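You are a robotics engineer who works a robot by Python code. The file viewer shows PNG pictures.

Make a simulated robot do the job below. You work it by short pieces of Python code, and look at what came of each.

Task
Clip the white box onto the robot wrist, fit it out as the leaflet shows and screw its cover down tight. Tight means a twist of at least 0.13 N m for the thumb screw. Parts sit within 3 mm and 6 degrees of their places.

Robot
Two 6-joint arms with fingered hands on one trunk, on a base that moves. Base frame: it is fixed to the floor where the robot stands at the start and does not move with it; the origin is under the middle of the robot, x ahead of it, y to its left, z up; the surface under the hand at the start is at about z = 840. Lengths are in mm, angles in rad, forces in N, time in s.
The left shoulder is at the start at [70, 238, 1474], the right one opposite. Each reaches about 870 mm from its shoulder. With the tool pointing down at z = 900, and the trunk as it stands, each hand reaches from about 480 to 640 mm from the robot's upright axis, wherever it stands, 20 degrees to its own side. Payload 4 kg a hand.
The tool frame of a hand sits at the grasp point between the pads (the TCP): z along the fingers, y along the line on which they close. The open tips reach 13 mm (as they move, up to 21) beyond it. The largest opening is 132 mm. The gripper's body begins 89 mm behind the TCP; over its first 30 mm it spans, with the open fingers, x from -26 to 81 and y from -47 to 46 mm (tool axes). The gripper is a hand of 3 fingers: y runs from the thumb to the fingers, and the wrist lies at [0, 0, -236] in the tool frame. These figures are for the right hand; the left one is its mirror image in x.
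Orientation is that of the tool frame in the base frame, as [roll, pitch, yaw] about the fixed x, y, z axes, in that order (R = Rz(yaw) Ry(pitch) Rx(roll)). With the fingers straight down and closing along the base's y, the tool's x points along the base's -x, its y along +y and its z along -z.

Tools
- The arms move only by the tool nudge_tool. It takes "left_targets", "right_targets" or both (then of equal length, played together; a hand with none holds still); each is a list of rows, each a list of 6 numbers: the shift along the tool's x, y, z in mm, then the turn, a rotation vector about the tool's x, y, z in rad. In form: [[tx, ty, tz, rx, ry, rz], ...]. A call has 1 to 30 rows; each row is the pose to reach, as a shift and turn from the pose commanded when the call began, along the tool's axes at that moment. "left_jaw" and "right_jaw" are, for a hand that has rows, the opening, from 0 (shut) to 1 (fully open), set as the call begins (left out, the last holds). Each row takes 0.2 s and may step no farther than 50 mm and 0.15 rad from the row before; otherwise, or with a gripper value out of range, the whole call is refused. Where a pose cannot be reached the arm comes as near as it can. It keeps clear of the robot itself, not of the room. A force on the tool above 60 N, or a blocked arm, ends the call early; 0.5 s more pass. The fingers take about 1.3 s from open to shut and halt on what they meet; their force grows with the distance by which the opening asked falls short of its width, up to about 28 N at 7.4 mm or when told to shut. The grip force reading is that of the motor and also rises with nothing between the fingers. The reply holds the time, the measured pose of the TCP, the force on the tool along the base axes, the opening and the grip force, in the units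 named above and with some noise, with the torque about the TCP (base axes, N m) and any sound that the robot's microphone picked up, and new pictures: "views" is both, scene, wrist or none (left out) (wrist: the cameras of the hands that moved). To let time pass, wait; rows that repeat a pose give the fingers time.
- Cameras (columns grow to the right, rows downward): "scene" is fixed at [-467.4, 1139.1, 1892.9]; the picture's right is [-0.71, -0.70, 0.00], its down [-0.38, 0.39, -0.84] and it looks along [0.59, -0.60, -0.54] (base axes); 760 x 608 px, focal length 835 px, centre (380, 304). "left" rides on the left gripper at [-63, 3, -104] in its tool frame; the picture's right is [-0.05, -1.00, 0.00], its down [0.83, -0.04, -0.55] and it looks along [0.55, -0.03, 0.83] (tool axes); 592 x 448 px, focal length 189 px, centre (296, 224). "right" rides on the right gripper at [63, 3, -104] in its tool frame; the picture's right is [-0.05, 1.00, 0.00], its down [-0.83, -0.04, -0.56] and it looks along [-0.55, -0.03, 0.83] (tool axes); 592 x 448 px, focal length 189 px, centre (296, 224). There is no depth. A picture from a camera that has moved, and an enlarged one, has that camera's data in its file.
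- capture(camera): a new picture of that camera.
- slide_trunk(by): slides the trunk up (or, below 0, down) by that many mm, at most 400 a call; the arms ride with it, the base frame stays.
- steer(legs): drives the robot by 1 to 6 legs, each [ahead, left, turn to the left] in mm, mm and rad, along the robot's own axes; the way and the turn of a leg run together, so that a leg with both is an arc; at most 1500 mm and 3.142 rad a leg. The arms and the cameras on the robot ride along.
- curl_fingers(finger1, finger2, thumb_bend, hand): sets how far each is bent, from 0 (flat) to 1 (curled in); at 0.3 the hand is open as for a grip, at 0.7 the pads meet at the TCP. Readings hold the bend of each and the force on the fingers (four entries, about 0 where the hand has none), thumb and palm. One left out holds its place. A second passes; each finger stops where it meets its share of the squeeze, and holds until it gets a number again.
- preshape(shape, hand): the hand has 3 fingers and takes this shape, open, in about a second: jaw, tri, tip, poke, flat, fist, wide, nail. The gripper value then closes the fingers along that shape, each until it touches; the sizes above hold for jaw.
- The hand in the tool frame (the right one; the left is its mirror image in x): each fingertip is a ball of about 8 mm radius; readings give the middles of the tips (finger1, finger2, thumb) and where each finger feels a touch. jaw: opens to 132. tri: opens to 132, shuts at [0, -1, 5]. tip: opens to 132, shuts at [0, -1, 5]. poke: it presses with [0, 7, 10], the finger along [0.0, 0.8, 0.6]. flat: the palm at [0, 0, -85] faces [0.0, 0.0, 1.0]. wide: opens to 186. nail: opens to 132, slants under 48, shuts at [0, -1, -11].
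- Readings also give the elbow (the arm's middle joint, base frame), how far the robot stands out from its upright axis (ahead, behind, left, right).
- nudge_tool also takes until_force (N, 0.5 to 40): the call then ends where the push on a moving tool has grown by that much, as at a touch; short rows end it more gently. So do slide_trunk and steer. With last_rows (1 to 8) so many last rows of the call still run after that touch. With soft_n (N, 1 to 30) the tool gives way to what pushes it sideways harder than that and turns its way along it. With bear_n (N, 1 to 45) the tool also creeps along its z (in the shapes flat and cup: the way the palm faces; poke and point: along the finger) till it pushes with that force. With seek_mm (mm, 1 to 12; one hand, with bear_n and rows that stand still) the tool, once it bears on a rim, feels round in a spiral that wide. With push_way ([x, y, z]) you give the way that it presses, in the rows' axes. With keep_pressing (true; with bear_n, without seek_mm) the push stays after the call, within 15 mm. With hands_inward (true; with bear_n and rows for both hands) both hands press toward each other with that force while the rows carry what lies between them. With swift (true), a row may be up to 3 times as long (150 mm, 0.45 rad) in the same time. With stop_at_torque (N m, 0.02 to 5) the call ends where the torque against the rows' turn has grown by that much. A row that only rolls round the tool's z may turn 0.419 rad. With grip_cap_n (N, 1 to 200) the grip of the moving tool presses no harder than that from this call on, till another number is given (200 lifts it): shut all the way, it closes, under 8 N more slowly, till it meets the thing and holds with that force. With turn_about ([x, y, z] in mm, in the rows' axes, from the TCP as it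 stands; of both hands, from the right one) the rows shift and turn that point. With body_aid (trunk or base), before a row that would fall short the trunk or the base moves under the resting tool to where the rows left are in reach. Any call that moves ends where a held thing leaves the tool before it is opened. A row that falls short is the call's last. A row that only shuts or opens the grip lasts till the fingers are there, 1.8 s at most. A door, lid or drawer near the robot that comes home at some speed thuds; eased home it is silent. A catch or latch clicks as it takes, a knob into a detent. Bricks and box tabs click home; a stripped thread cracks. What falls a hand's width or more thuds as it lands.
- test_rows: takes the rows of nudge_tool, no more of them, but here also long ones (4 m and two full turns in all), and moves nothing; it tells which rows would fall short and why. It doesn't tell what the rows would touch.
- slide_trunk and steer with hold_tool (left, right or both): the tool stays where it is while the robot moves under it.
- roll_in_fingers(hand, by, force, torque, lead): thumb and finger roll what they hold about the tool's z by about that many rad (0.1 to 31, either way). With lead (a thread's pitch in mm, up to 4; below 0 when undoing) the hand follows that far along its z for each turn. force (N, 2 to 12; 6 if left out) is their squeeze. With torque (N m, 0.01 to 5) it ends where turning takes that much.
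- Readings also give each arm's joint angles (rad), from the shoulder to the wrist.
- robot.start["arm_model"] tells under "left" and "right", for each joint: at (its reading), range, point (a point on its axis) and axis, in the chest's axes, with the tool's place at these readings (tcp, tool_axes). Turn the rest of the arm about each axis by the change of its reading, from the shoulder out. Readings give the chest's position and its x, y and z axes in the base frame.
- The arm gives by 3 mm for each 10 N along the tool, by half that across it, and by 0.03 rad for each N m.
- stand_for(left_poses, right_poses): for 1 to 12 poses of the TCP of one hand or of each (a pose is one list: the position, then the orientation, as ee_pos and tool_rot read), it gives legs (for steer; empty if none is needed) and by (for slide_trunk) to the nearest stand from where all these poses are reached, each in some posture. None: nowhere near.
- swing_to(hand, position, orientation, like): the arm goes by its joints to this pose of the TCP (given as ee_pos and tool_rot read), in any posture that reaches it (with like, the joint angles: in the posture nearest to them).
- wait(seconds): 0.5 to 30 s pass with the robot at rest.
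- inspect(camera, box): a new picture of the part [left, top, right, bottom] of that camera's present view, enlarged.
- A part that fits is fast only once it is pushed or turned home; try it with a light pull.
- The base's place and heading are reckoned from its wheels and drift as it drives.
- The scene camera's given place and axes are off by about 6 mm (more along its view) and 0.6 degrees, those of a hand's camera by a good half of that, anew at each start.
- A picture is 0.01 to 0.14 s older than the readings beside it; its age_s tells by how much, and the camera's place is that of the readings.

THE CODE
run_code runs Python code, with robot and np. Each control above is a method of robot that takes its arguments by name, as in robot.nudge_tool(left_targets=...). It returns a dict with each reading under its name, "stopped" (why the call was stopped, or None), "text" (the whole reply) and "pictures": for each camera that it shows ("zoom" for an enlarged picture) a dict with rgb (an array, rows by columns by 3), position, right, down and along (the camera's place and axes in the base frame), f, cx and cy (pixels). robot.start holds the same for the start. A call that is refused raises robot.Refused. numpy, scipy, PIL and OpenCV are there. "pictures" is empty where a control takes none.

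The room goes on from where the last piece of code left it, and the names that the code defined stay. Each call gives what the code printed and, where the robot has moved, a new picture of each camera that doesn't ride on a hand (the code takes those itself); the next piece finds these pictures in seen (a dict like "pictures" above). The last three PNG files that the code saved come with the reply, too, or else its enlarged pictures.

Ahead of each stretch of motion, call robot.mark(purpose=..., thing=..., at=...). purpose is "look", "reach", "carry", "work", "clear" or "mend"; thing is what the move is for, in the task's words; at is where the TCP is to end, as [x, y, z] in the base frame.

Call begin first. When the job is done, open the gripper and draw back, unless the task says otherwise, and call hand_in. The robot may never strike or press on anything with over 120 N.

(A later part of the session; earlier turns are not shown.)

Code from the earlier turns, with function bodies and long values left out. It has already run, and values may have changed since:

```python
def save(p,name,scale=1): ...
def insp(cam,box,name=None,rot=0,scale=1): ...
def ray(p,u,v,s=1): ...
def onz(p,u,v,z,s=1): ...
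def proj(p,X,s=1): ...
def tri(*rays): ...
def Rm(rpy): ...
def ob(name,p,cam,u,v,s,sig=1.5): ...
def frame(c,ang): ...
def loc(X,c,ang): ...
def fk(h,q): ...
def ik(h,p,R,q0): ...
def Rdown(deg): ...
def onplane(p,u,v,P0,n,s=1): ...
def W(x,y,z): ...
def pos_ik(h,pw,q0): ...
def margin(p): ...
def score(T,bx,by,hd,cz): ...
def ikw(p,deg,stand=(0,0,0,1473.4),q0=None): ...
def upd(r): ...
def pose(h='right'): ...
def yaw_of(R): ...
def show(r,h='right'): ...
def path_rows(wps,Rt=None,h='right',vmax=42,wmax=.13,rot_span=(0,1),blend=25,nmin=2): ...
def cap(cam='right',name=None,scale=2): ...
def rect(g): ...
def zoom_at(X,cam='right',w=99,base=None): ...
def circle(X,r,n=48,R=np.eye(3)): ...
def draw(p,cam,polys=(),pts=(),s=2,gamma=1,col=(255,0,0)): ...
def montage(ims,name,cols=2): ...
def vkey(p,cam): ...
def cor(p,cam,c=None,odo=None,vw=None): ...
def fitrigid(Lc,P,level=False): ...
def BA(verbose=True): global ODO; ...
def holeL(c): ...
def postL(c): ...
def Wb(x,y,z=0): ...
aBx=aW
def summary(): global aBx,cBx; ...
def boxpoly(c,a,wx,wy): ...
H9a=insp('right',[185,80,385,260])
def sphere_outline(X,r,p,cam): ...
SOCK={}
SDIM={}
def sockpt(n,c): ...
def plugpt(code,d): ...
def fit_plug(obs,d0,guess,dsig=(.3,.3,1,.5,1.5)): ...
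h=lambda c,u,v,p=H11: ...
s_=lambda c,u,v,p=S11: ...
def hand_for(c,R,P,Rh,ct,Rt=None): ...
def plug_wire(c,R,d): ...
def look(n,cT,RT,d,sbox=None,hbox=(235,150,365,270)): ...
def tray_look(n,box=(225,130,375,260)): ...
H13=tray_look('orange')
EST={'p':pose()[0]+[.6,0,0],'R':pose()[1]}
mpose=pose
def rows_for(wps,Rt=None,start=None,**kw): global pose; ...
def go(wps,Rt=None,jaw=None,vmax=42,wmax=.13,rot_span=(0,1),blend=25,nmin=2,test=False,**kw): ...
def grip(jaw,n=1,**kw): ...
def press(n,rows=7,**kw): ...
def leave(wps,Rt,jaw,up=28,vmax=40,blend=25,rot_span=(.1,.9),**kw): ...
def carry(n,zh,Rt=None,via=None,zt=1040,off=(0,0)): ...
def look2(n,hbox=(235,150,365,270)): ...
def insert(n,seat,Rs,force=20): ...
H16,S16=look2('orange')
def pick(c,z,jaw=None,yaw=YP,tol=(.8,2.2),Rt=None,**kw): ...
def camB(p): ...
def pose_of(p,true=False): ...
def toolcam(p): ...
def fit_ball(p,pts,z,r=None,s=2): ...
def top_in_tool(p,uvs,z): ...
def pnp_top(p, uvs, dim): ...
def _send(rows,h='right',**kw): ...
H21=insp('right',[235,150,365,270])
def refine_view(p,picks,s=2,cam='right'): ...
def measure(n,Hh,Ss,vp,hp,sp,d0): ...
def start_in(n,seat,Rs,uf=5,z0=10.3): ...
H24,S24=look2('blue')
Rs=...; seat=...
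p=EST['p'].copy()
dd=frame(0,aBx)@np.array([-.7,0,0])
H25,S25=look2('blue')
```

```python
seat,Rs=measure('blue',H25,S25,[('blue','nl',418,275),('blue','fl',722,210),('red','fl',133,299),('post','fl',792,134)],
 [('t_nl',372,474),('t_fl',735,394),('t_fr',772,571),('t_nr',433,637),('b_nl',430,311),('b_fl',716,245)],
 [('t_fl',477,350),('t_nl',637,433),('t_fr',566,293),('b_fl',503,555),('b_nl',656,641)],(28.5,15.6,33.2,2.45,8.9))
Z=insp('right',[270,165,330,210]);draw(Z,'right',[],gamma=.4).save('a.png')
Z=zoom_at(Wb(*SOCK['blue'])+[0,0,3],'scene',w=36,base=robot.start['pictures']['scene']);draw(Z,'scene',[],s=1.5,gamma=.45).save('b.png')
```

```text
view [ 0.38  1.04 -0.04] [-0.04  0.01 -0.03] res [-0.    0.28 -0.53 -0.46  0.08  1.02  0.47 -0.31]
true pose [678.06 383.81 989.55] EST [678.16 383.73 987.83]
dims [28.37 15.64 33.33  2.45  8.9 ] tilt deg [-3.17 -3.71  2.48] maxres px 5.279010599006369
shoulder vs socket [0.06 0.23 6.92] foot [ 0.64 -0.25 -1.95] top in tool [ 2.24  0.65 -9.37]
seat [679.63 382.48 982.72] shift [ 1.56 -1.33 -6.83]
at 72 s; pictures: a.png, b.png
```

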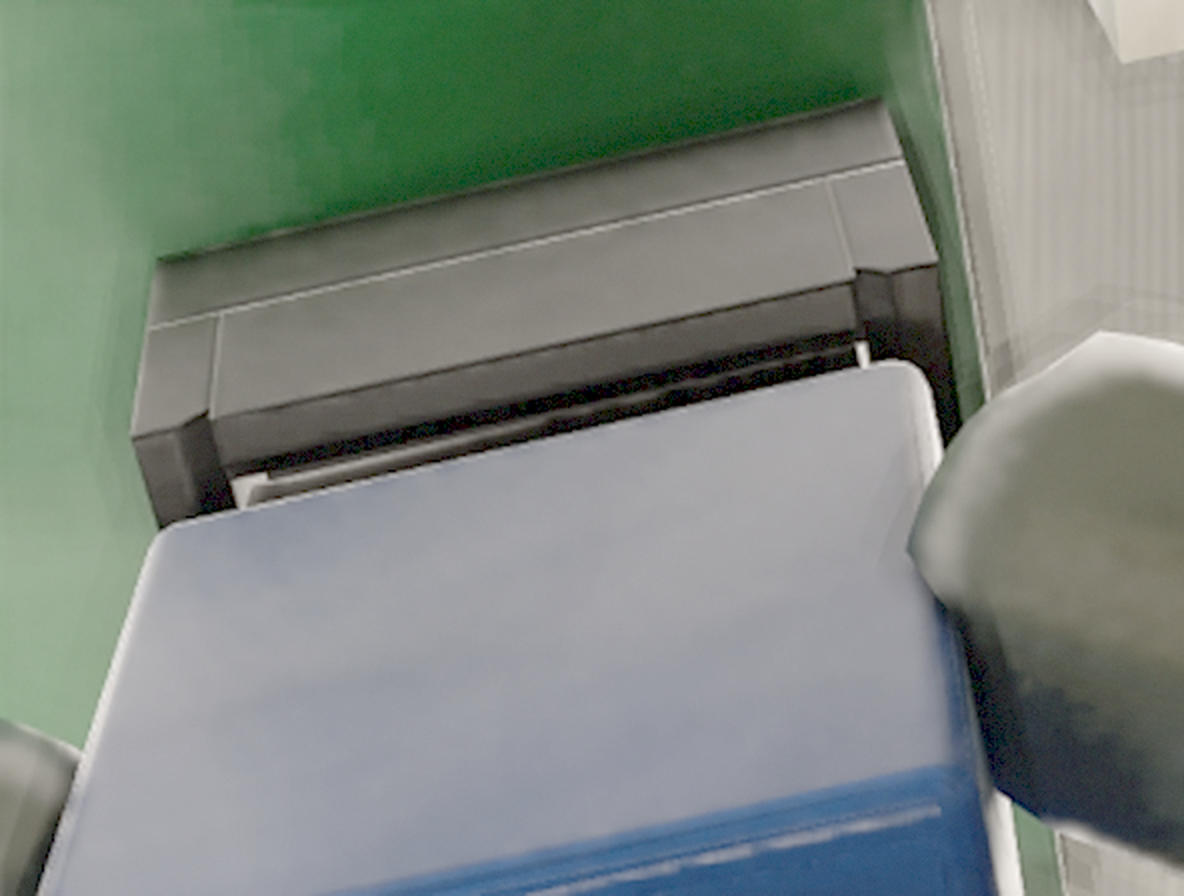

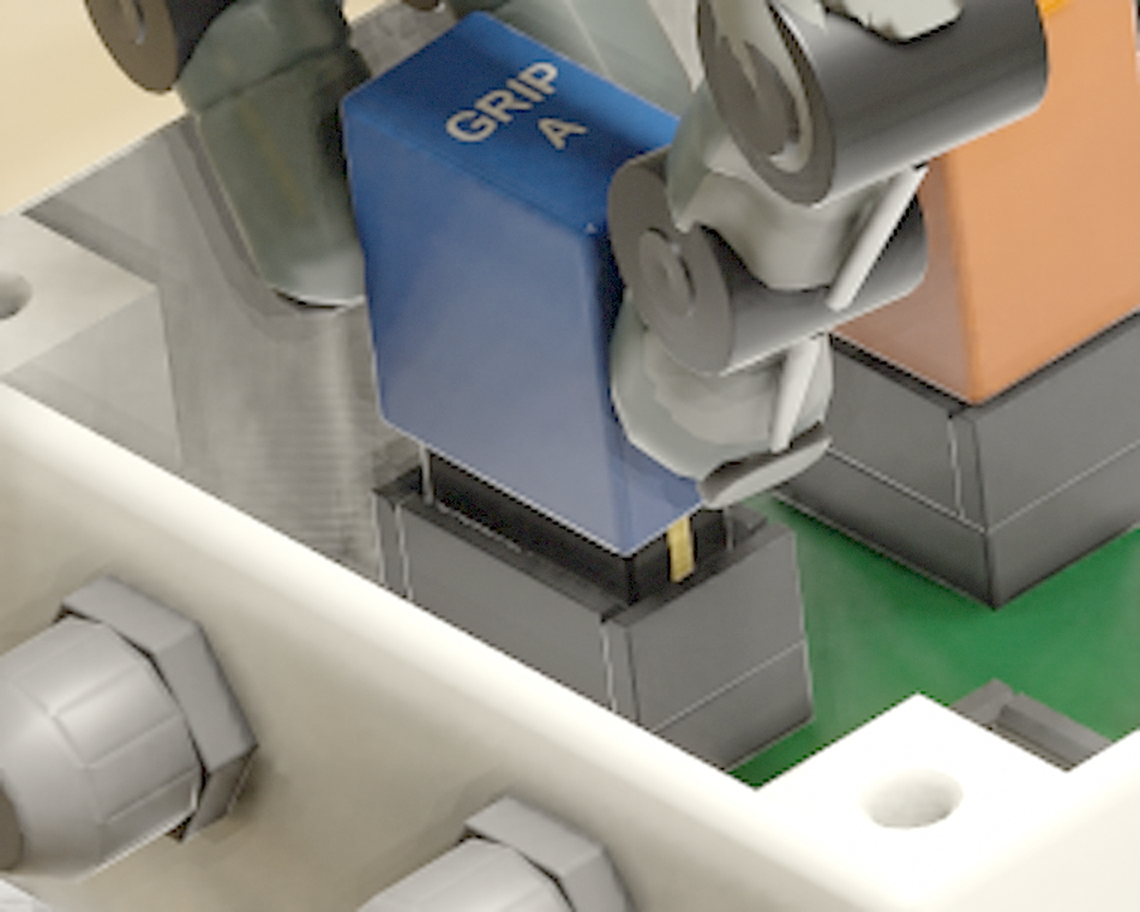

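```python
robot.mark(purpose='mend',thing='blue relay',at=[690,385,1008])
p,Rh=EST['p'].copy(),EST['R'];EST['p']=p-[0,0,1.7]
rows=[np.r_[np.array([0,0,z])@Rh,0,0,0] for z in (1.7,2,8,18,27,30)]
r=_send(rows,right_jaw=33/132)
H26,S26=look2('blue',(235,130,365,250))
```

```text
t 73.5 stop: None | pos [ 679.3  383.4 1018.4] yaw -94.39 z-axis [0.028, -0.006, -1.0] F [-0.4, 0.0, -0.5] M [0.02, 0.03, 0.02] w 31.4 gf 0.1
    right_finger forces: [0.0, 0.0, 0.0, 0.0, 0.0, 0.1]
    right_fingertips: [[11.8, 24.4, 4.4], [-11.7, 24.0, 5.5], [0.0, -25.1, 3.6]]
    right_joint angles: [0.487, 0.487, 0.0, 1.126, 0.405, -1.641, 0.93]
    right joints allow a turn about the tool's z of: [1.92, -3.84]
    by picture [ 679.23  382.98 1018.62] EST [ 678.3   383.69 1017.98]
at 74 s; pictures: scene, a.png, b.png
```

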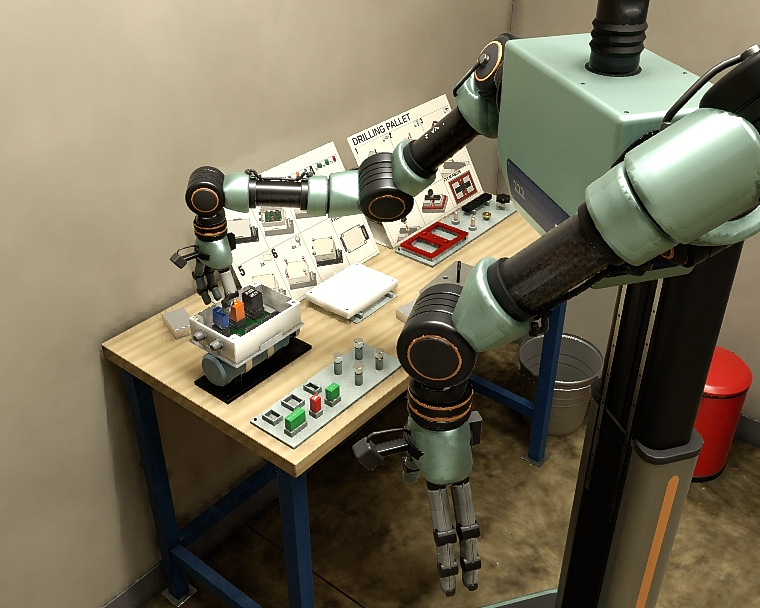

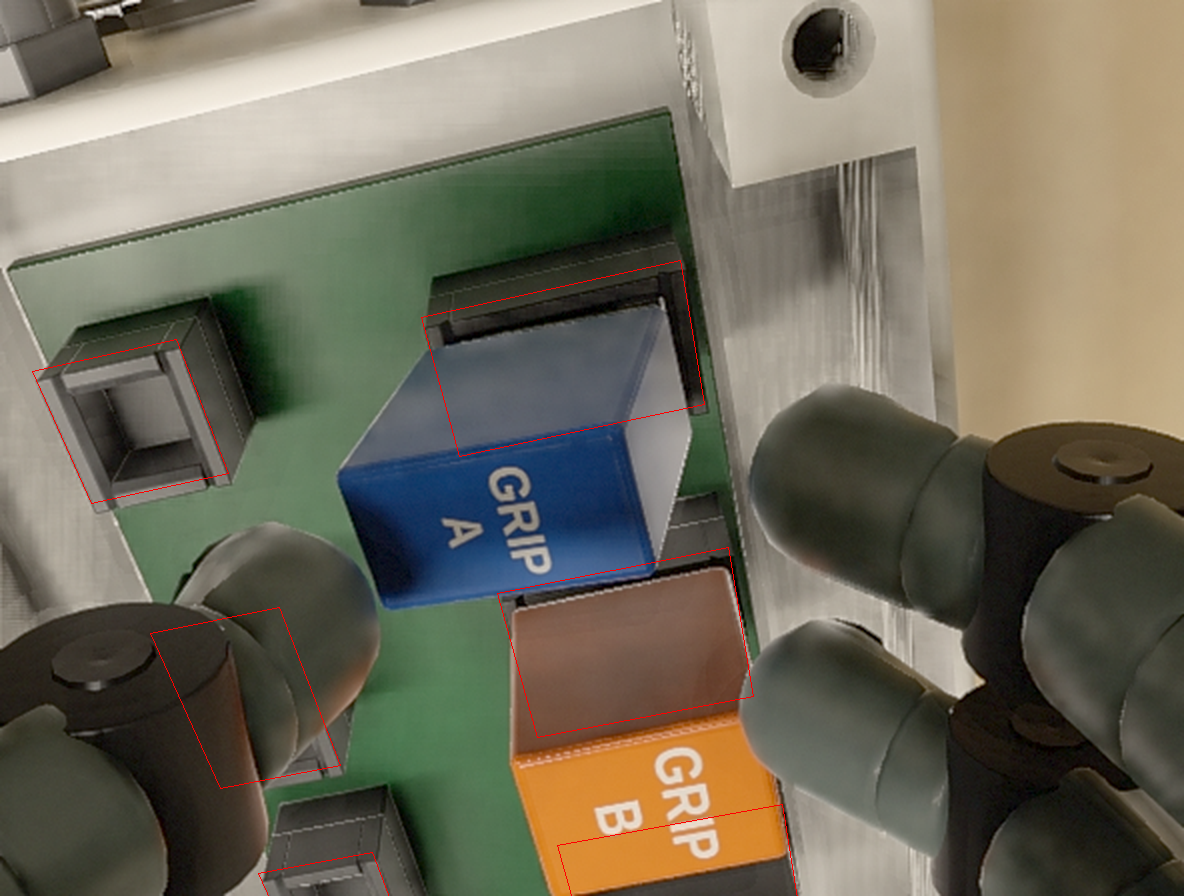

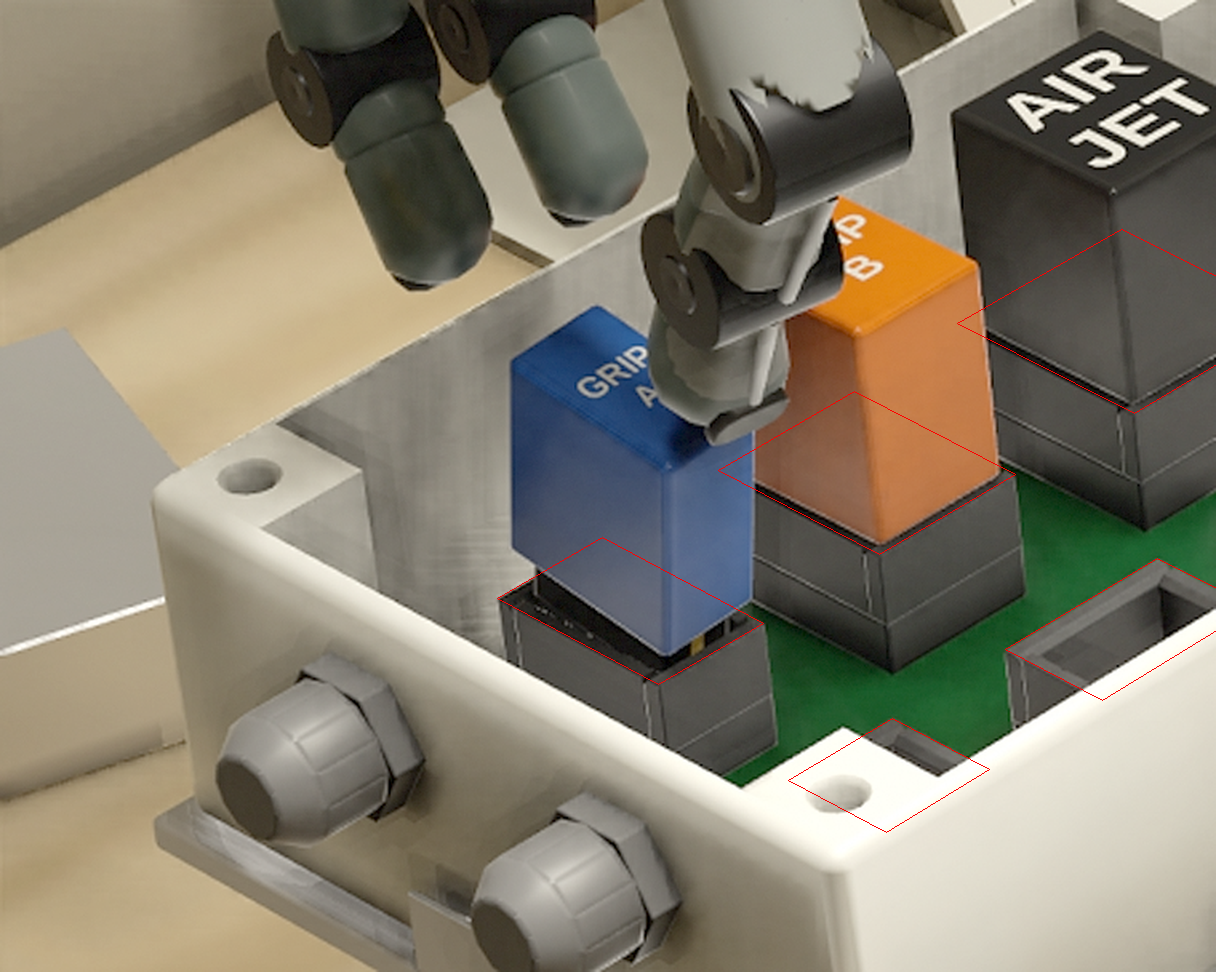

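```python
refine_view(H26,[(sockpt('blue','nl'),425,324),(sockpt('blue','fl'),683,266),(sockpt('blue','fr'),708,412),(sockpt('red','nl'),37,378),(sockpt('red','fl'),181,346),(sockpt('red','fr'),231,484),(sockpt('red','nr'),95,513),(Wb(*postL('fl')),734,188)])
P,Rh=pose_of(H26,True);print(P,EST['p']);EST['p'],EST['R']=P,Rh
cb,Rb,db=fit_plug([(k,H26,'right',u,v,2) for k,u,v in [('t_nl',336,472),('t_fl',620,423),('t_fr',652,574),('t_nr',385,611),('b_nl',426,352),('b_fl',663,302),('b_fr',692,432)]]+
 [(k,S26,'scene',u,v,1.6) for k,u,v in [('t_fl',511,360),('t_nl',667,470),('t_fr',596,304),('b_fl',513,549),('b_nl',667,659),('b_nr',753,604)]],(28.5,15.6,33.2,2.45,8.9),Wb(*SOCK['blue'])+[0,0,6])
print('shoulder',loc(cb,Wb(*SOCK['blue']),aBx),'foot',loc(cb-Rb[:,2]*db[4],Wb(*SOCK['blue']),aBx),'top',loc(cb+Rb[:,2]*db[2],Wb(*SOCK['blue']),aBx))
# DIP joint caps seen by the hand camera
for nm,p,f1,th,tips_ in [('H9a',H9a,(1070,558),(285,692),(32.5,32.9)),('H13',H13,(1094,424),(110,612),(26.7,27.4)),('H26',H26,(1103,459),(102,657),(24.2,25.1)),('H16',H16,(1047,311),(152,512),(19.6,20)),('H21',H21,(1063,311),(165,506),(20,19.1))]:
    q=toolcam(p);print(nm,tips_,onplane(q,*f1,[22,0,0],np.array([1.,0,0]),2),onplane(q,*th,[11,0,0],np.array([1.,0,0]),2))
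q=toolcam(H21);print('radius',onplane(q,946,318,[21,0,0],np.array([1.,0,0]),2),onplane(q,1179,315,[21,0,0],np.array([1.,0,0]),2),onplane(q,44,520,[10,0,0],np.array([1.,0,0]),2),onplane(q,292,505,[10,0,0],np.array([1.,0,0]),2))
```

```text
view [-0.34 -0.8  -0.04] [ 0.02 -0.01  0.02] res [-0.42  1.9   1.06  2.37 -0.02 -0.24 -0.54  1.34 -0.83  1.13  0.56 -2.5   0.32 -2.41 -0.22 -1.84]
[ 678.98  383.73 1018.19] [ 678.3   383.69 1017.98]
dims [28.31 15.41 33.68  2.45  8.9 ] tilt deg [ -2.67 -11.4    2.11] maxres px 3.201904667844019
shoulder [-1.47  0.2   6.31] foot [ 0.3  -0.18 -2.4 ] top [-8.16  1.63 39.3 ]
H9a (32.5, 32.9) [ 22.    41.7  -18.19] [ 11.   -38.18 -18.55]
H13 (26.7, 27.4) [ 22.    38.17 -17.12] [ 11.   -34.57 -18.64]
H26 (24.2, 25.1) [ 22.    36.13 -16.84] [ 11.   -32.45 -18.02]
H16 (19.6, 20) [ 22.    32.56 -16.61] [ 11.   -28.67 -18.88]
H21 (20, 19.1) [ 22.    33.56 -16.73] [ 11.   -27.93 -18.16]
radius [ 21.    26.46 -14.83] [ 21.    41.5  -16.08] [ 10.   -36.96 -17.7 ] [ 10.   -19.24 -17.17]
at 74 s; pictures: none, as the robot has not moved
```

```python
Rg=Rb@np.diag([-1.,1,-1]);topb=cb+Rb[:,2]*db[2]
G=topb-1.5*Rb[:,2]+Rb[:,1]*1.0
hov=G+Rb[:,2]*21
go([(EST['p']+hov)/2+[0,0,5],hov],Rg,test=True)
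robot.mark(purpose='mend',thing='blue relay',at=[float(x) for x in G])
r=go([(EST['p']+hov)/2+[0,0,5],hov],Rg,jaw=23.5/132,wmax=.145)
def wires(Hh,Ss,W_):
    draw(Hh,'right',W_,gamma=.6).save('a.png');draw(Ss,'scene',W_,s=1.6,gamma=.6).save('b.png')
H27=insp('right',[235,130,365,250]);S27=zoom_at(topb,'scene',w=80,base=robot.start['pictures']['scene']);wires(H27,S27,plug_wire(cb,Rb,db)[:2])
```

```text
17 every row is in reach
t 76.9 stop: None | pos [ 668.6  386.6 1018.7] yaw 5.96 z-axis [0.199, -0.021, -0.98] F [-0.4, -0.1, 0.0] M [-0.02, -0.01, 0.01] w 24.5 gf 0.1
    right_finger forces: [0.0, 0.0, 0.0, 0.0, 0.0, 0.0]
    right_fingertips: [[12.0, 20.2, 6.2], [-11.3, 19.7, 4.4], [0.8, -21.0, 4.8]]
    right_joint angles: [0.374, 0.431, 0.0, 1.323, 0.229, -1.614, -0.744]
    right joints allow a turn about the tool's z of: [3.665, -2.269]
    by picture [ 668.81  387.48 1018.24] EST [ 668.65  386.71 1017.41]
at 77 s; pictures: scene, a.png, b.png
```

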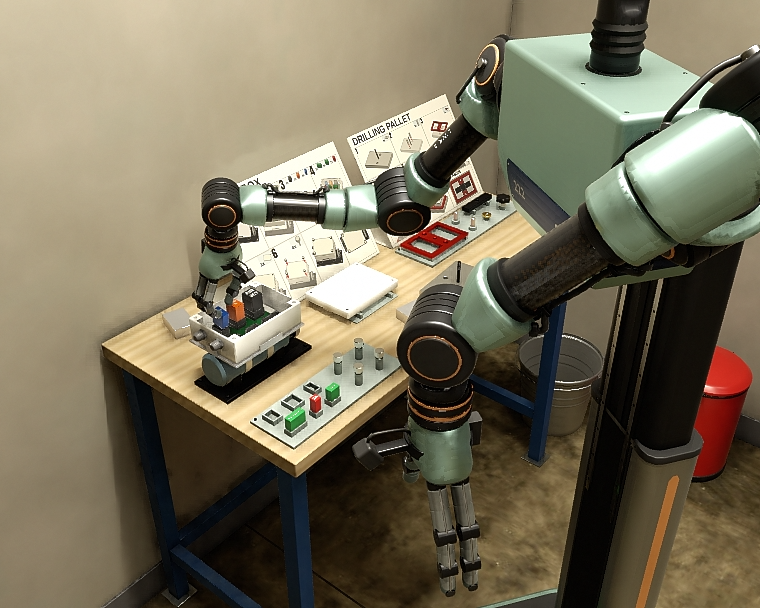

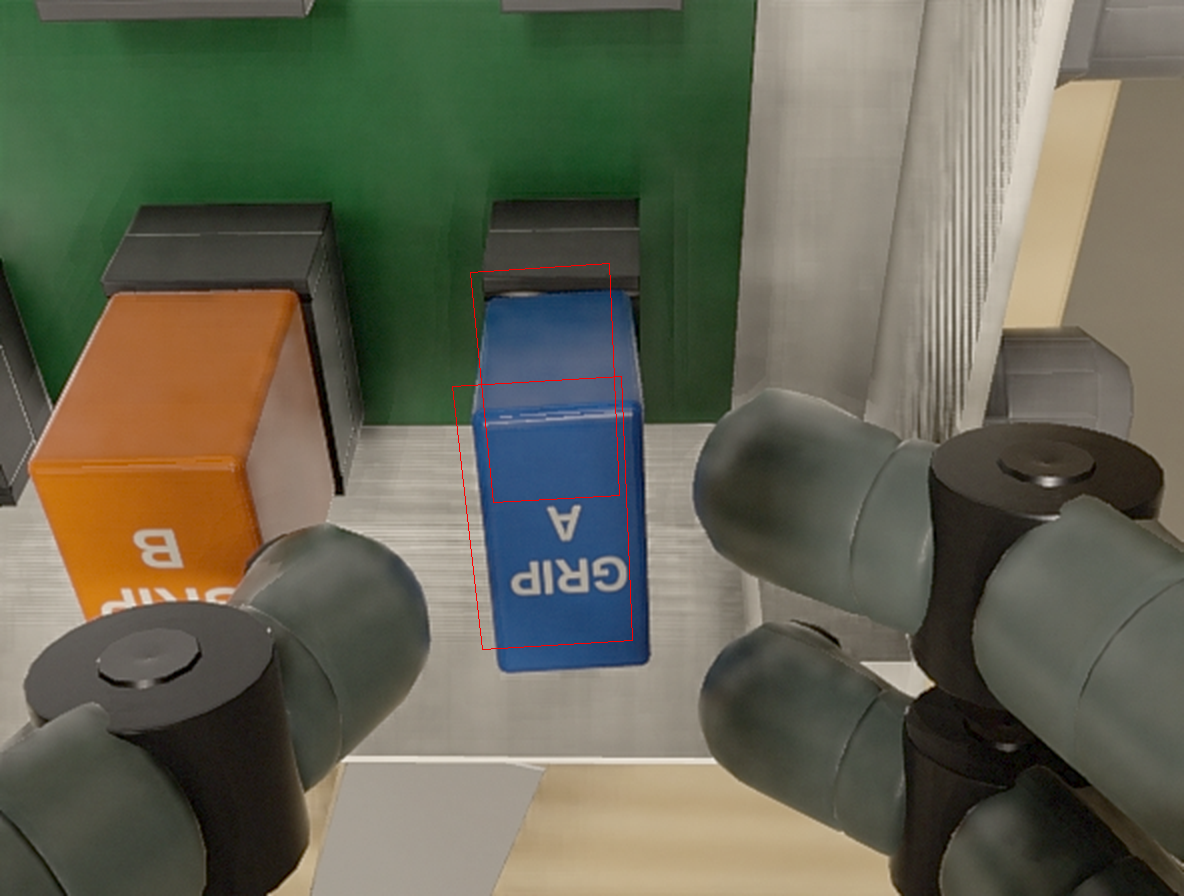

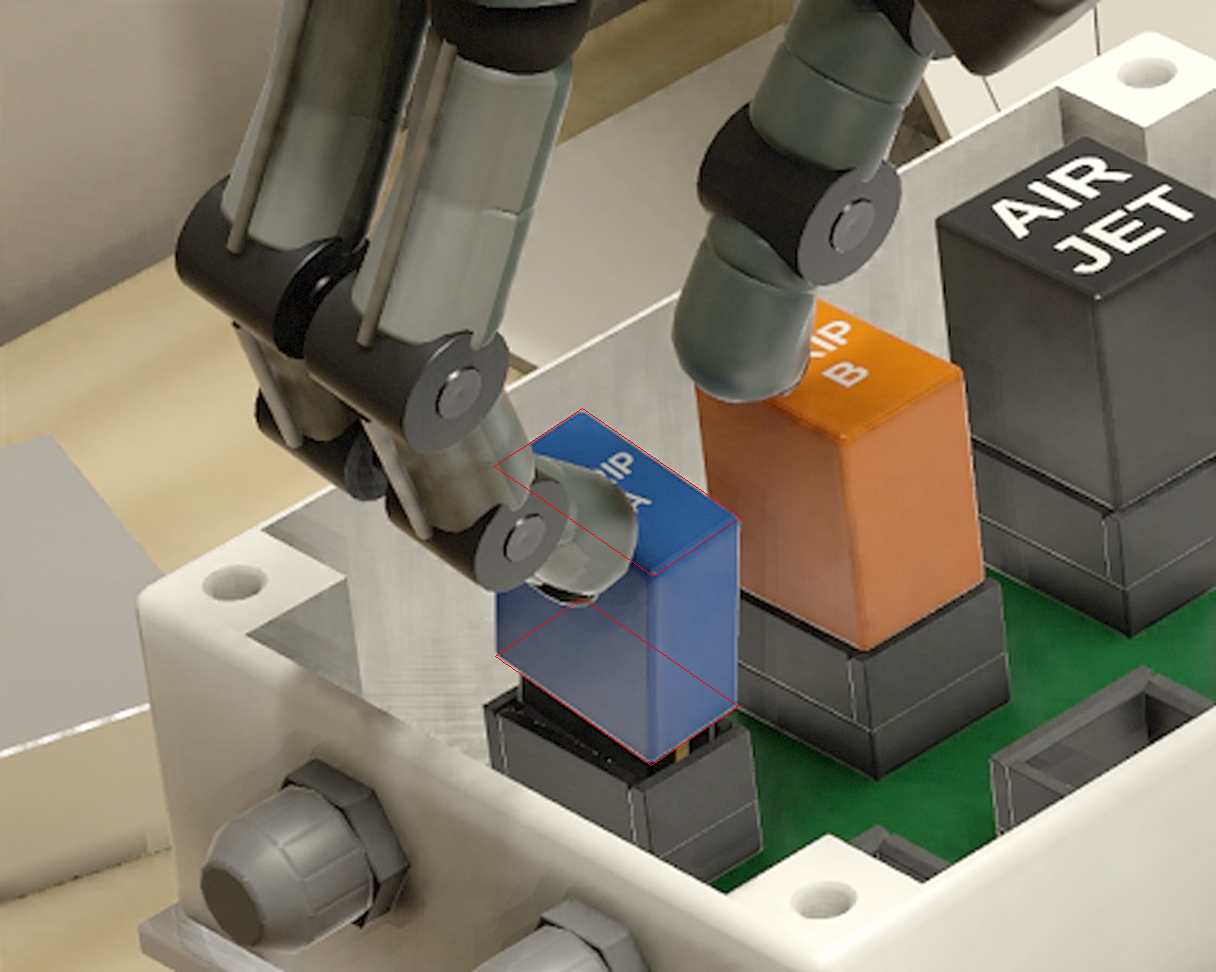

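```python
x,e=pnp_top(H27,[(472,409),(643,400),(651,663),(499,673)],(15.5,28.4));print(x,e)
q=toolcam(H27);print([onz(q,*uv,19.8,2) for uv in [(472,409),(643,400),(651,663),(499,673)]])
```

```text
[-0.98 -0.15 18.51 -0.5 ] 1.1
[array([12.67, -8.12, 19.8 ]), array([12.71,  7.54, 19.8 ]), array([-15.81,   7.77,  19.8 ]), array([-16.21,  -7.9 ,  19.8 ])]
at 77 s; pictures: none, as the robot has not moved
```

```python
r=_send([[-.3,.2,4,0,0,0],[-.7,.4,11,0,0,0],[-.7,.4,17.5,0,0,0],[-.7,.4,20.3,0,0,0]],until_force=4)
r=grip(0)
H28=insp('right',[235,150,365,270]);S28=zoom_at(topb-[0,0,12],'scene',w=80,base=robot.start['pictures']['scene']);wires(H28,S28,[boxpoly(Wb(*SOCK[k]),aBx,*SDIM[k]) for k in SOCK])
```

```text
t 78.2 stop: None | pos [672.9 385.1 997.3] yaw 5.96 z-axis [0.199, -0.021, -0.98] F [-0.3, -0.5, -0.5] M [0.02, 0.0, -0.04] w 24.5 gf 0.0
    right_finger forces: [0.1, 0.1, 0.1, 0.0, 0.1, 0.1]
    right_fingertips: [[12.0, 20.2, 6.2], [-11.3, 19.7, 4.4], [0.8, -21.0, 4.8]]
    right_joint angles: [0.382, 0.421, 0.0, 1.246, 0.216, -1.548, -0.757]
    right joints allow a turn about the tool's z of: [3.665, -2.094]
    by picture [673.15 384.96 996.8 ] EST [673.29 386.36 997.52]
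t 79.3 stop: None | pos [673.2 385.3 996.9] yaw 5.90 z-axis [0.199, -0.022, -0.98] F [0.7, 0.4, 0.8] M [0.01, 0.02, 0.02] w 11.3 gf 27.6
    right_mean force: [-0.1, 0.17, 0.11]
    right_finger forces: [9.8, 10.2, 0.0, 0.0, 19.5, 0.1]
    right_fingertips: [[12.3, 13.3, 5.2], [-11.8, 14.3, 4.8], [-0.1, -13.4, 3.4]]
    right_touch: [[10.8, 7.6, 4.9], [-12.0, 8.2, 5.3], [-0.8, -8.1, 3.3]]
    right_joint angles: [0.382, 0.421, 0.0, 1.246, 0.216, -1.548, -0.757]
    right joints allow a turn about the tool's z of: [3.665, -2.094]
    by picture [673.46 385.2  996.4 ] EST [673.29 386.36 997.52]
at 79 s; pictures: scene, a.png, b.png
```

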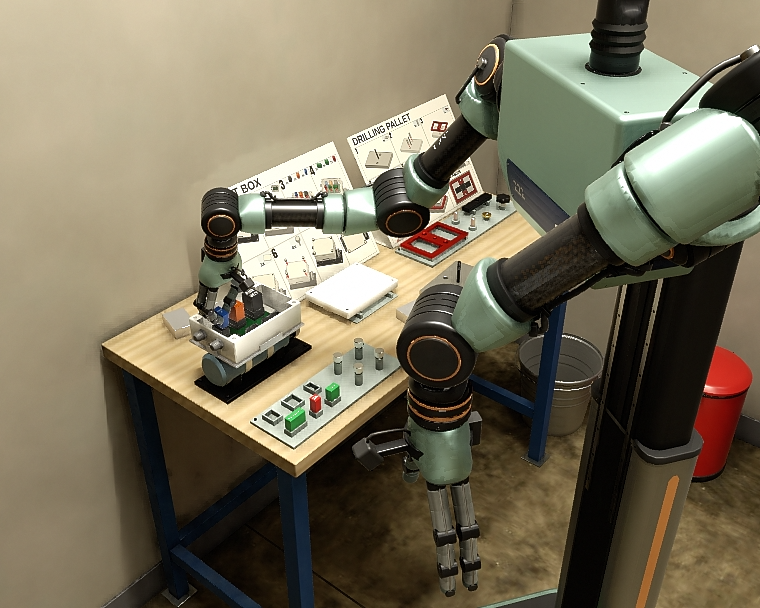

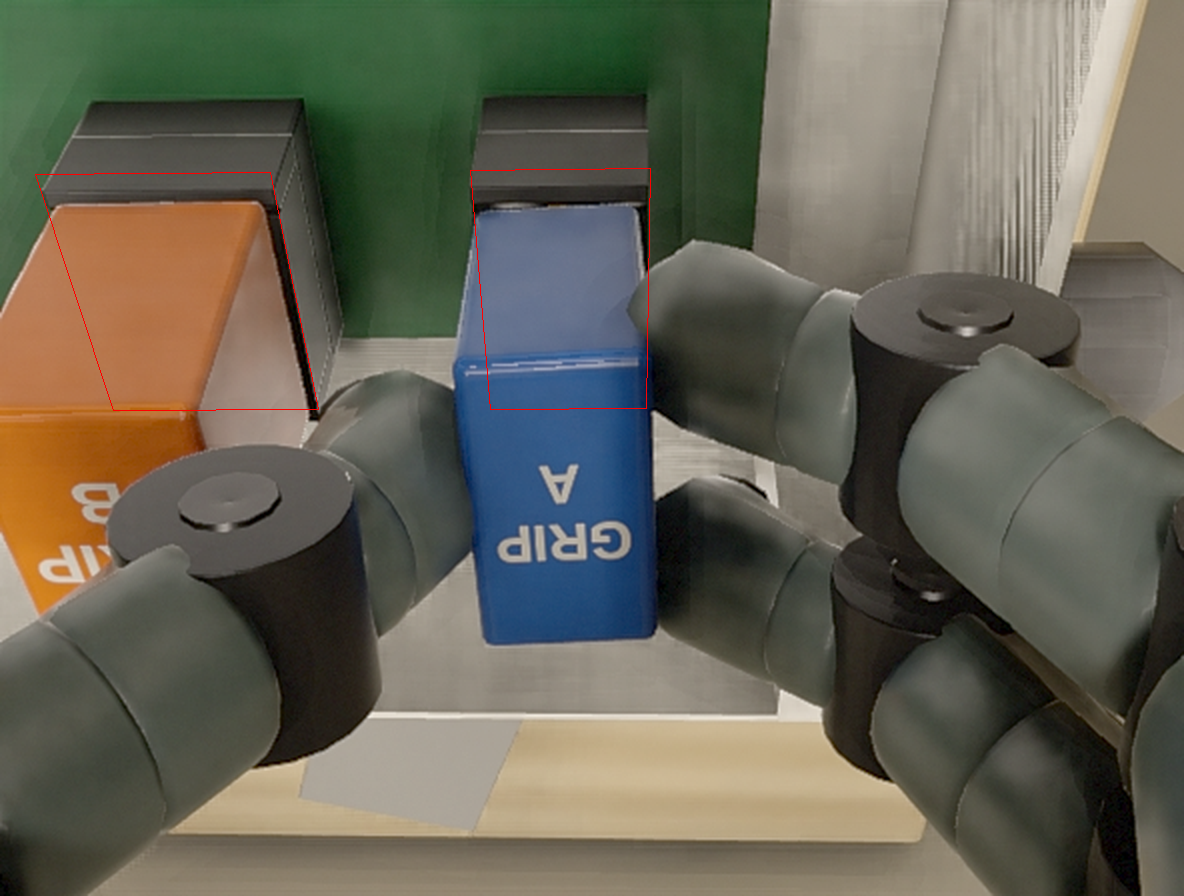

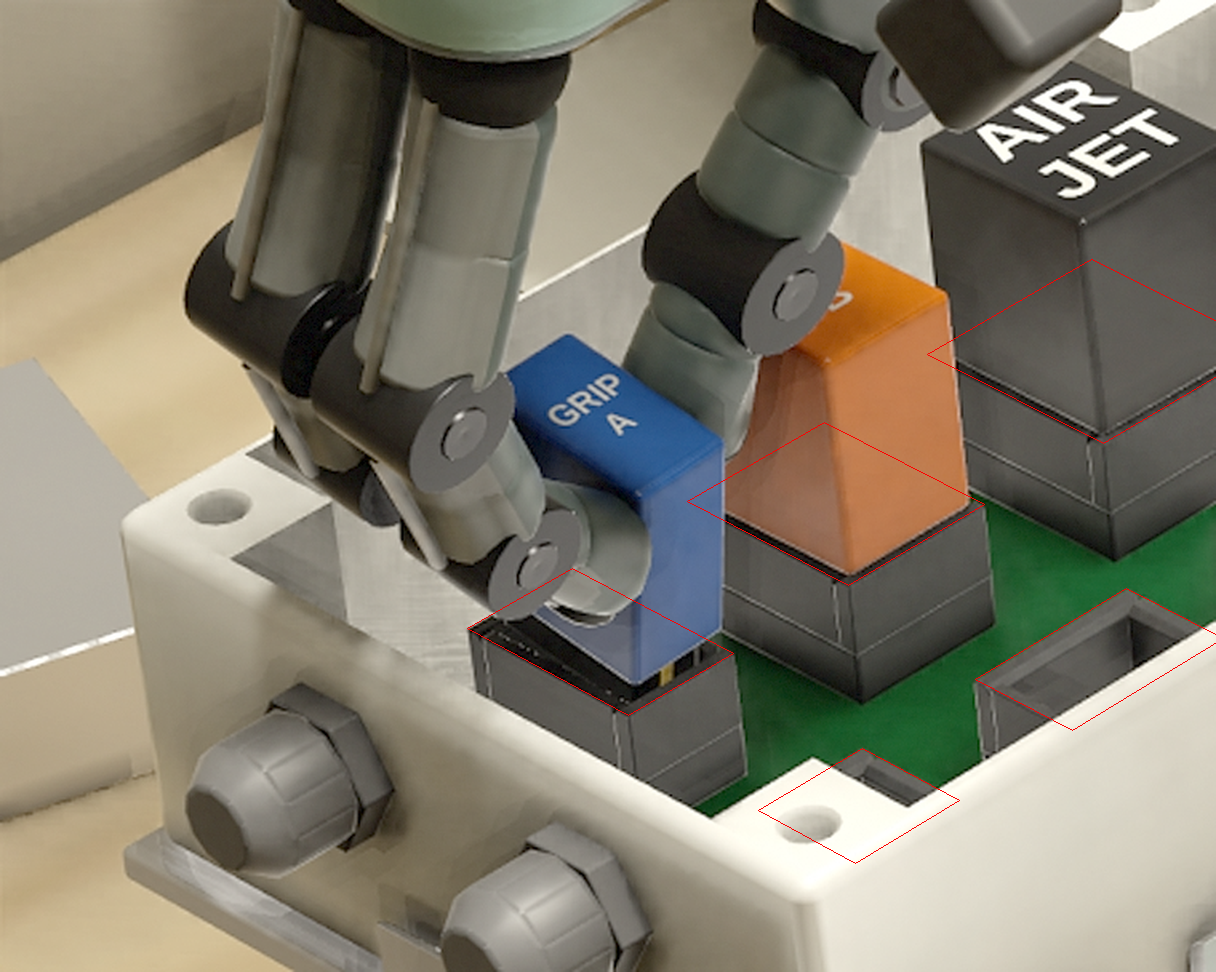

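```python
seat,Rs=measure('blue',H28,S28,[('blue','nr',471,187),('blue','nl',649,186),('orange','nr',41,192),('orange','nl',274,190),('orange','fl',318,420)],
 [('t_nr',453,360),('t_nl',648,348),('t_fl',656,637),('t_fr',484,646),('b_nr',476,211),('b_nl',638,205)],
 [('t_nl',638,497),('t_nr',724,441),('t_fr',568,333),('b_nl',638,685),('b_nr',723,631)],(28.4,15.5,33.3,2.45,8.9))
r=go([seat+[0,0,9.4]],Rs,vmax=2.5,wmax=.06,until_force=6)
H29=insp('right',[235,150,365,270]);S29=zoom_at(topb-[0,0,12],'scene',w=80,base=robot.start['pictures']['scene']);wires(H29,S29,[boxpoly(Wb(*SOCK[k]),aBx,*SDIM[k]) for k in SOCK])
```

```text
view [ 0.08 -1.16 -1.39] [ 0.03  0.01 -0.01] res [-0.07  0.2  -0.03 -0.51 -0.79 -0.84 -0.61 -1.08  1.76  2.04]
true pose [671.6  385.2  996.51] EST [673.29 386.36 997.52]
dims [28.51 15.5  32.74  2.45  8.9 ] tilt deg [ -1.7  -11.17   1.89] maxres px 4.366878040164806
shoulder vs socket [-1.58  0.35  6.95] foot [ 0.15  0.12 -1.78] top in tool [-1.5  -0.66 -1.05]
seat [679.39 384.72 990.49] shift [ 7.79 -0.48 -6.02]
t 80.8 stop: None | pos [ 682.8  385.5 1000.4] yaw 4.38 z-axis [0.005, -0.017, -1.0] F [0.0, 0.4, -0.2] M [0.02, -0.02, -0.04] w 11.5 gf 28.0
    right_finger forces: [13.4, 13.5, 0.0, 0.0, 26.6, 0.0]
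    right_fingertips: [[12.3, 13.3, 5.2], [-11.9, 12.6, 4.9], [0.2, -12.8, 2.7]]
    right_touch: [[10.5, 7.7, 4.5], [-12.6, 8.2, 5.0], [-0.1, -8.0, 3.2]]
    right_joint angles: [0.527, 0.468, 0.0, 1.016, 0.387, -1.597, -0.833]
    right joints allow a turn about the tool's z of: [3.84, -2.094]
    by picture [ 681.92  384.92 1000.03] EST [679.99 384.81 999.95]
at 81 s; pictures: scene, a.png, b.png
```

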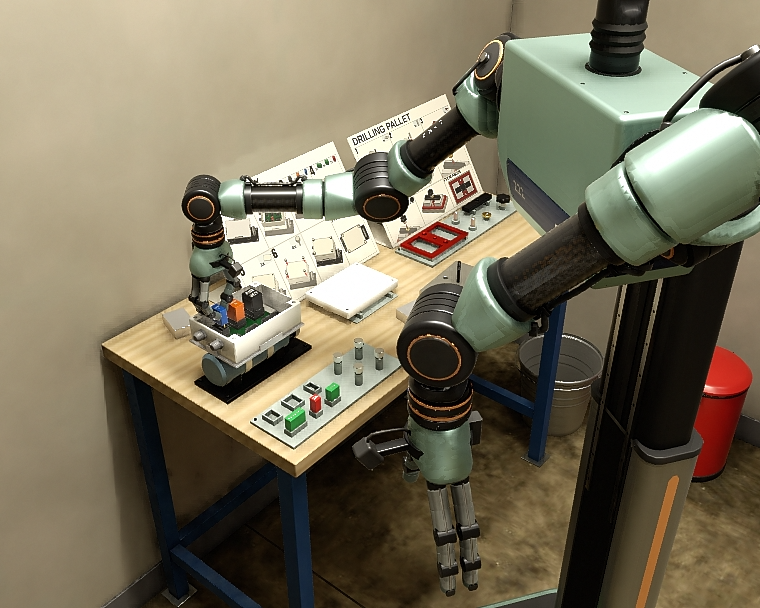

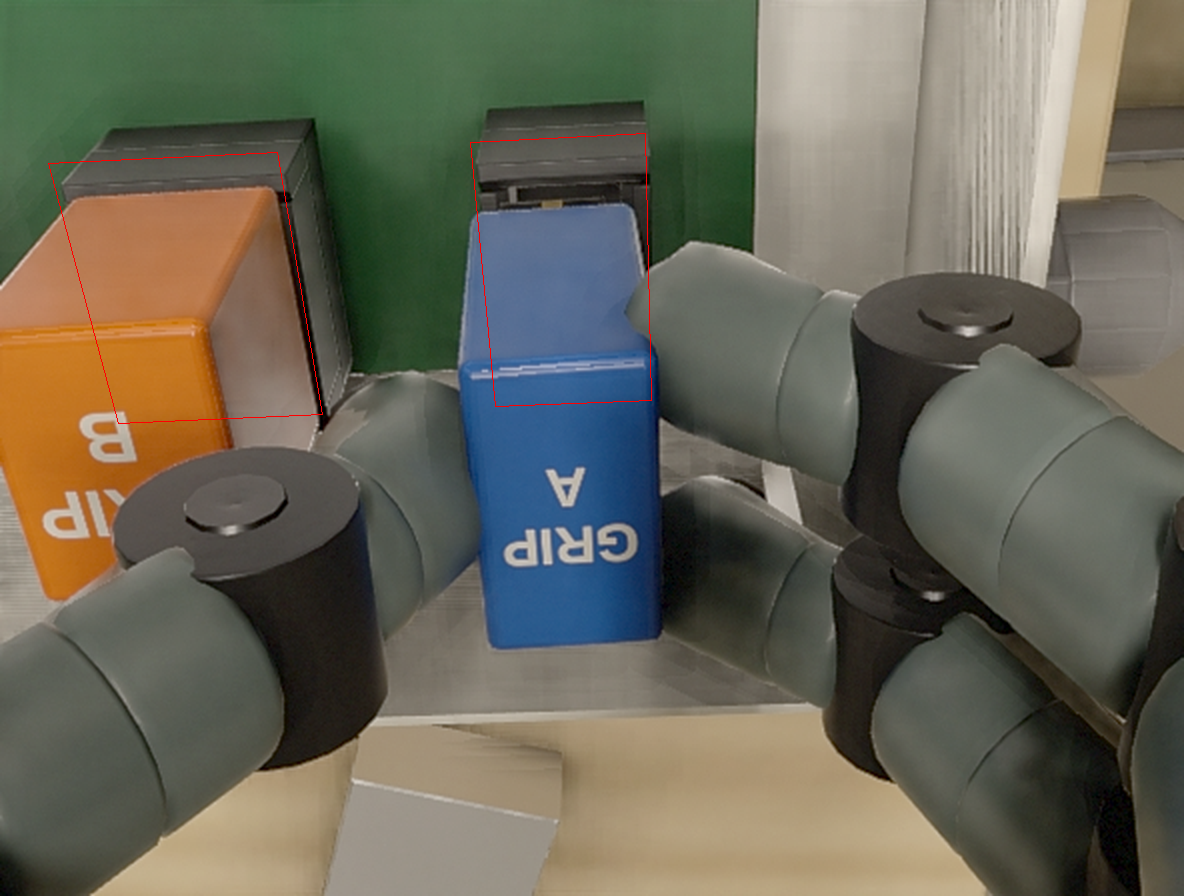

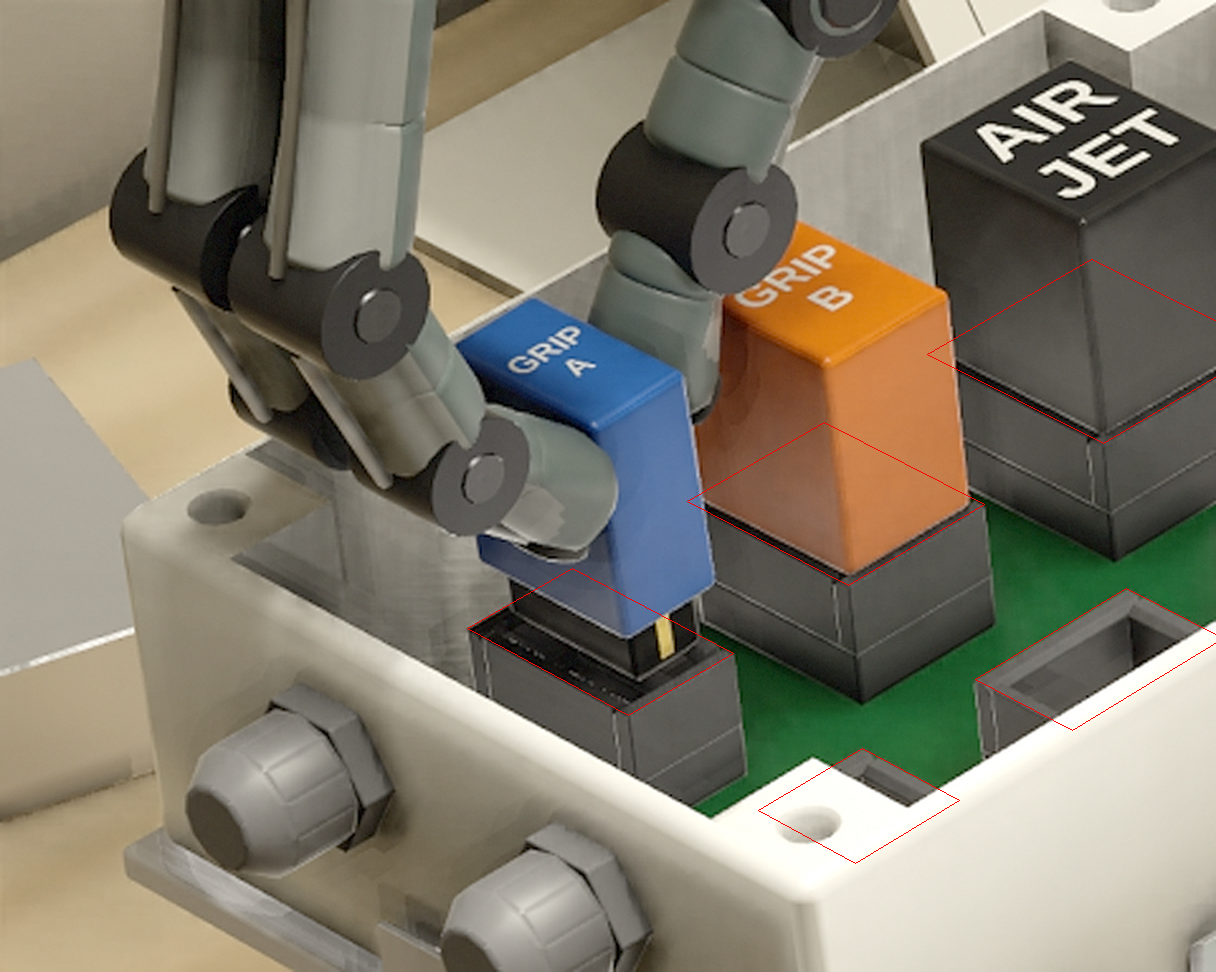

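```python
seat,Rs=measure('blue',H29,S29,[('blue','nr',476,166),('blue','nl',649,158),('orange','nr',62,186),('orange','nl',283,175),('orange','fl',320,432)],
 [('t_nr',458,364),('t_nl',656,351),('t_fl',661,638),('t_fr',491,650),('b_nr',471,213),('b_nl',632,203)],
 [('t_nl',597,429),('t_nr',684,375),('t_fr',529,297),('b_nl',624,640),('b_nr',714,586),('b_fl',480,562),('f_fl',513,610),('f_nl',636,680),('f_nr',697,644)],(28.4,15.5,33.2,2.45,8.9))
```

```text
view [-0.25 -1.7  -1.61] [ 0.08  0.02 -0.1 ] res [-1.08 -0.23 -1.47 -0.67 -4.61 -0.    0.41 -0.05  7.42  0.3 ]
true pose [ 679.47  384.64 1000.32] EST [679.99 384.81 999.95]
dims [28.43 15.38 33.14  2.48  8.65] tilt deg [-1.98 -0.38  0.3 ] maxres px 4.899115034053125
shoulder vs socket [-0.01 -0.66 10.35] foot [ 0.05 -0.96  1.7 ] top in tool [-1.19 -0.13 -1.94]
seat [679.72 384.25 990.  ] shift [  0.26  -0.39 -10.32]
at 81 s; pictures: none, as the robot has not moved
```

```python
robot.mark(purpose='carry',thing='blue relay',at=[float(x) for x in seat])
dz=start_in('blue',seat,Rs,uf=6,z0=9.3)
if dz<6.3:
    robot.mark(purpose='work',thing='blue relay',at=[float(x) for x in seat])
    r=press(19,6);print(mpose()[0][2]-seat[2])
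H30=insp('right',[235,150,365,270]);S30=zoom_at(topb-[0,0,12],'scene',w=80,base=robot.start['pictures']['scene']);wires(H30,S30,[boxpoly(Wb(*SOCK[k]),aBx,*SDIM[k]) for k in SOCK])
```

```text
t 82.7 stop: stopped in row 7 (right hand): the force on the tool changed by as much as was asked; the commanded pose now lies on the row's line, as far along as the tool got | pos [681.8 384.  996.3] yaw 4.10 z-axis [-0.005, 0.018, -1.0] F [-0.5, 0.8, 0.3] M [-0.01, 0.05, 0.04] w 11.7 gf 27.7
    right_finger forces: [13.8, 13.8, 0.0, 0.0, 27.3, 0.1]
    right_fingertips: [[12.3, 13.3, 5.2], [-11.9, 15.2, 5.3], [0.2, -12.8, 2.7]]
    right_touch: [[10.7, 8.4, 5.1], [-12.2, 8.4, 4.8], [-0.5, -6.9, 4.2]]
    right_joint angles: [0.511, 0.48, 0.0, 1.014, 0.429, -1.567, -0.831]
    right joints allow a turn about the tool's z of: [3.84, -2.094]
    stopped in row 7 (right hand): the force on the tool changed by as much as was asked; the commanded pose now lies on the row's line, as far along as the tool got
    by picture [681.69 385.18 995.62] EST [681.82 384.47 995.8 ]
over seat 5.799960082597636 [2.11 0.04 5.8 ]
t 84.4 stop: None | pos [680.2 385.4 990.3] yaw 4.05 z-axis [0.004, 0.019, -1.0] F [-2.7, -3.3, 16.9] M [-0.01, -0.01, 0.01] w 12.6 gf 27.9
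    right_mean force: [-0.89, -2.09, 12.34]
    right_finger forces: [15.0, 14.7, 0.0, 0.0, 32.9, 0.0]
    right_fingertips: [[12.8, 13.0, 4.8], [-12.2, 12.8, 5.0], [0.2, -12.8, 2.7]]
    right_touch: [[11.1, 8.5, 3.6], [-12.0, 7.6, 4.8], [-0.1, -7.3, 3.0]]
    right_joint angles: [0.527, 0.469, 0.0, 0.967, 0.414, -1.531, -0.843]
    right joints allow a turn about the tool's z of: [3.84, -2.094]
    heard: snap
    by picture [681.26 384.83 988.63] EST [681.13 385.61 980.68]
0.29619129572006386
at 84 s; pictures: scene, a.png, b.png
```

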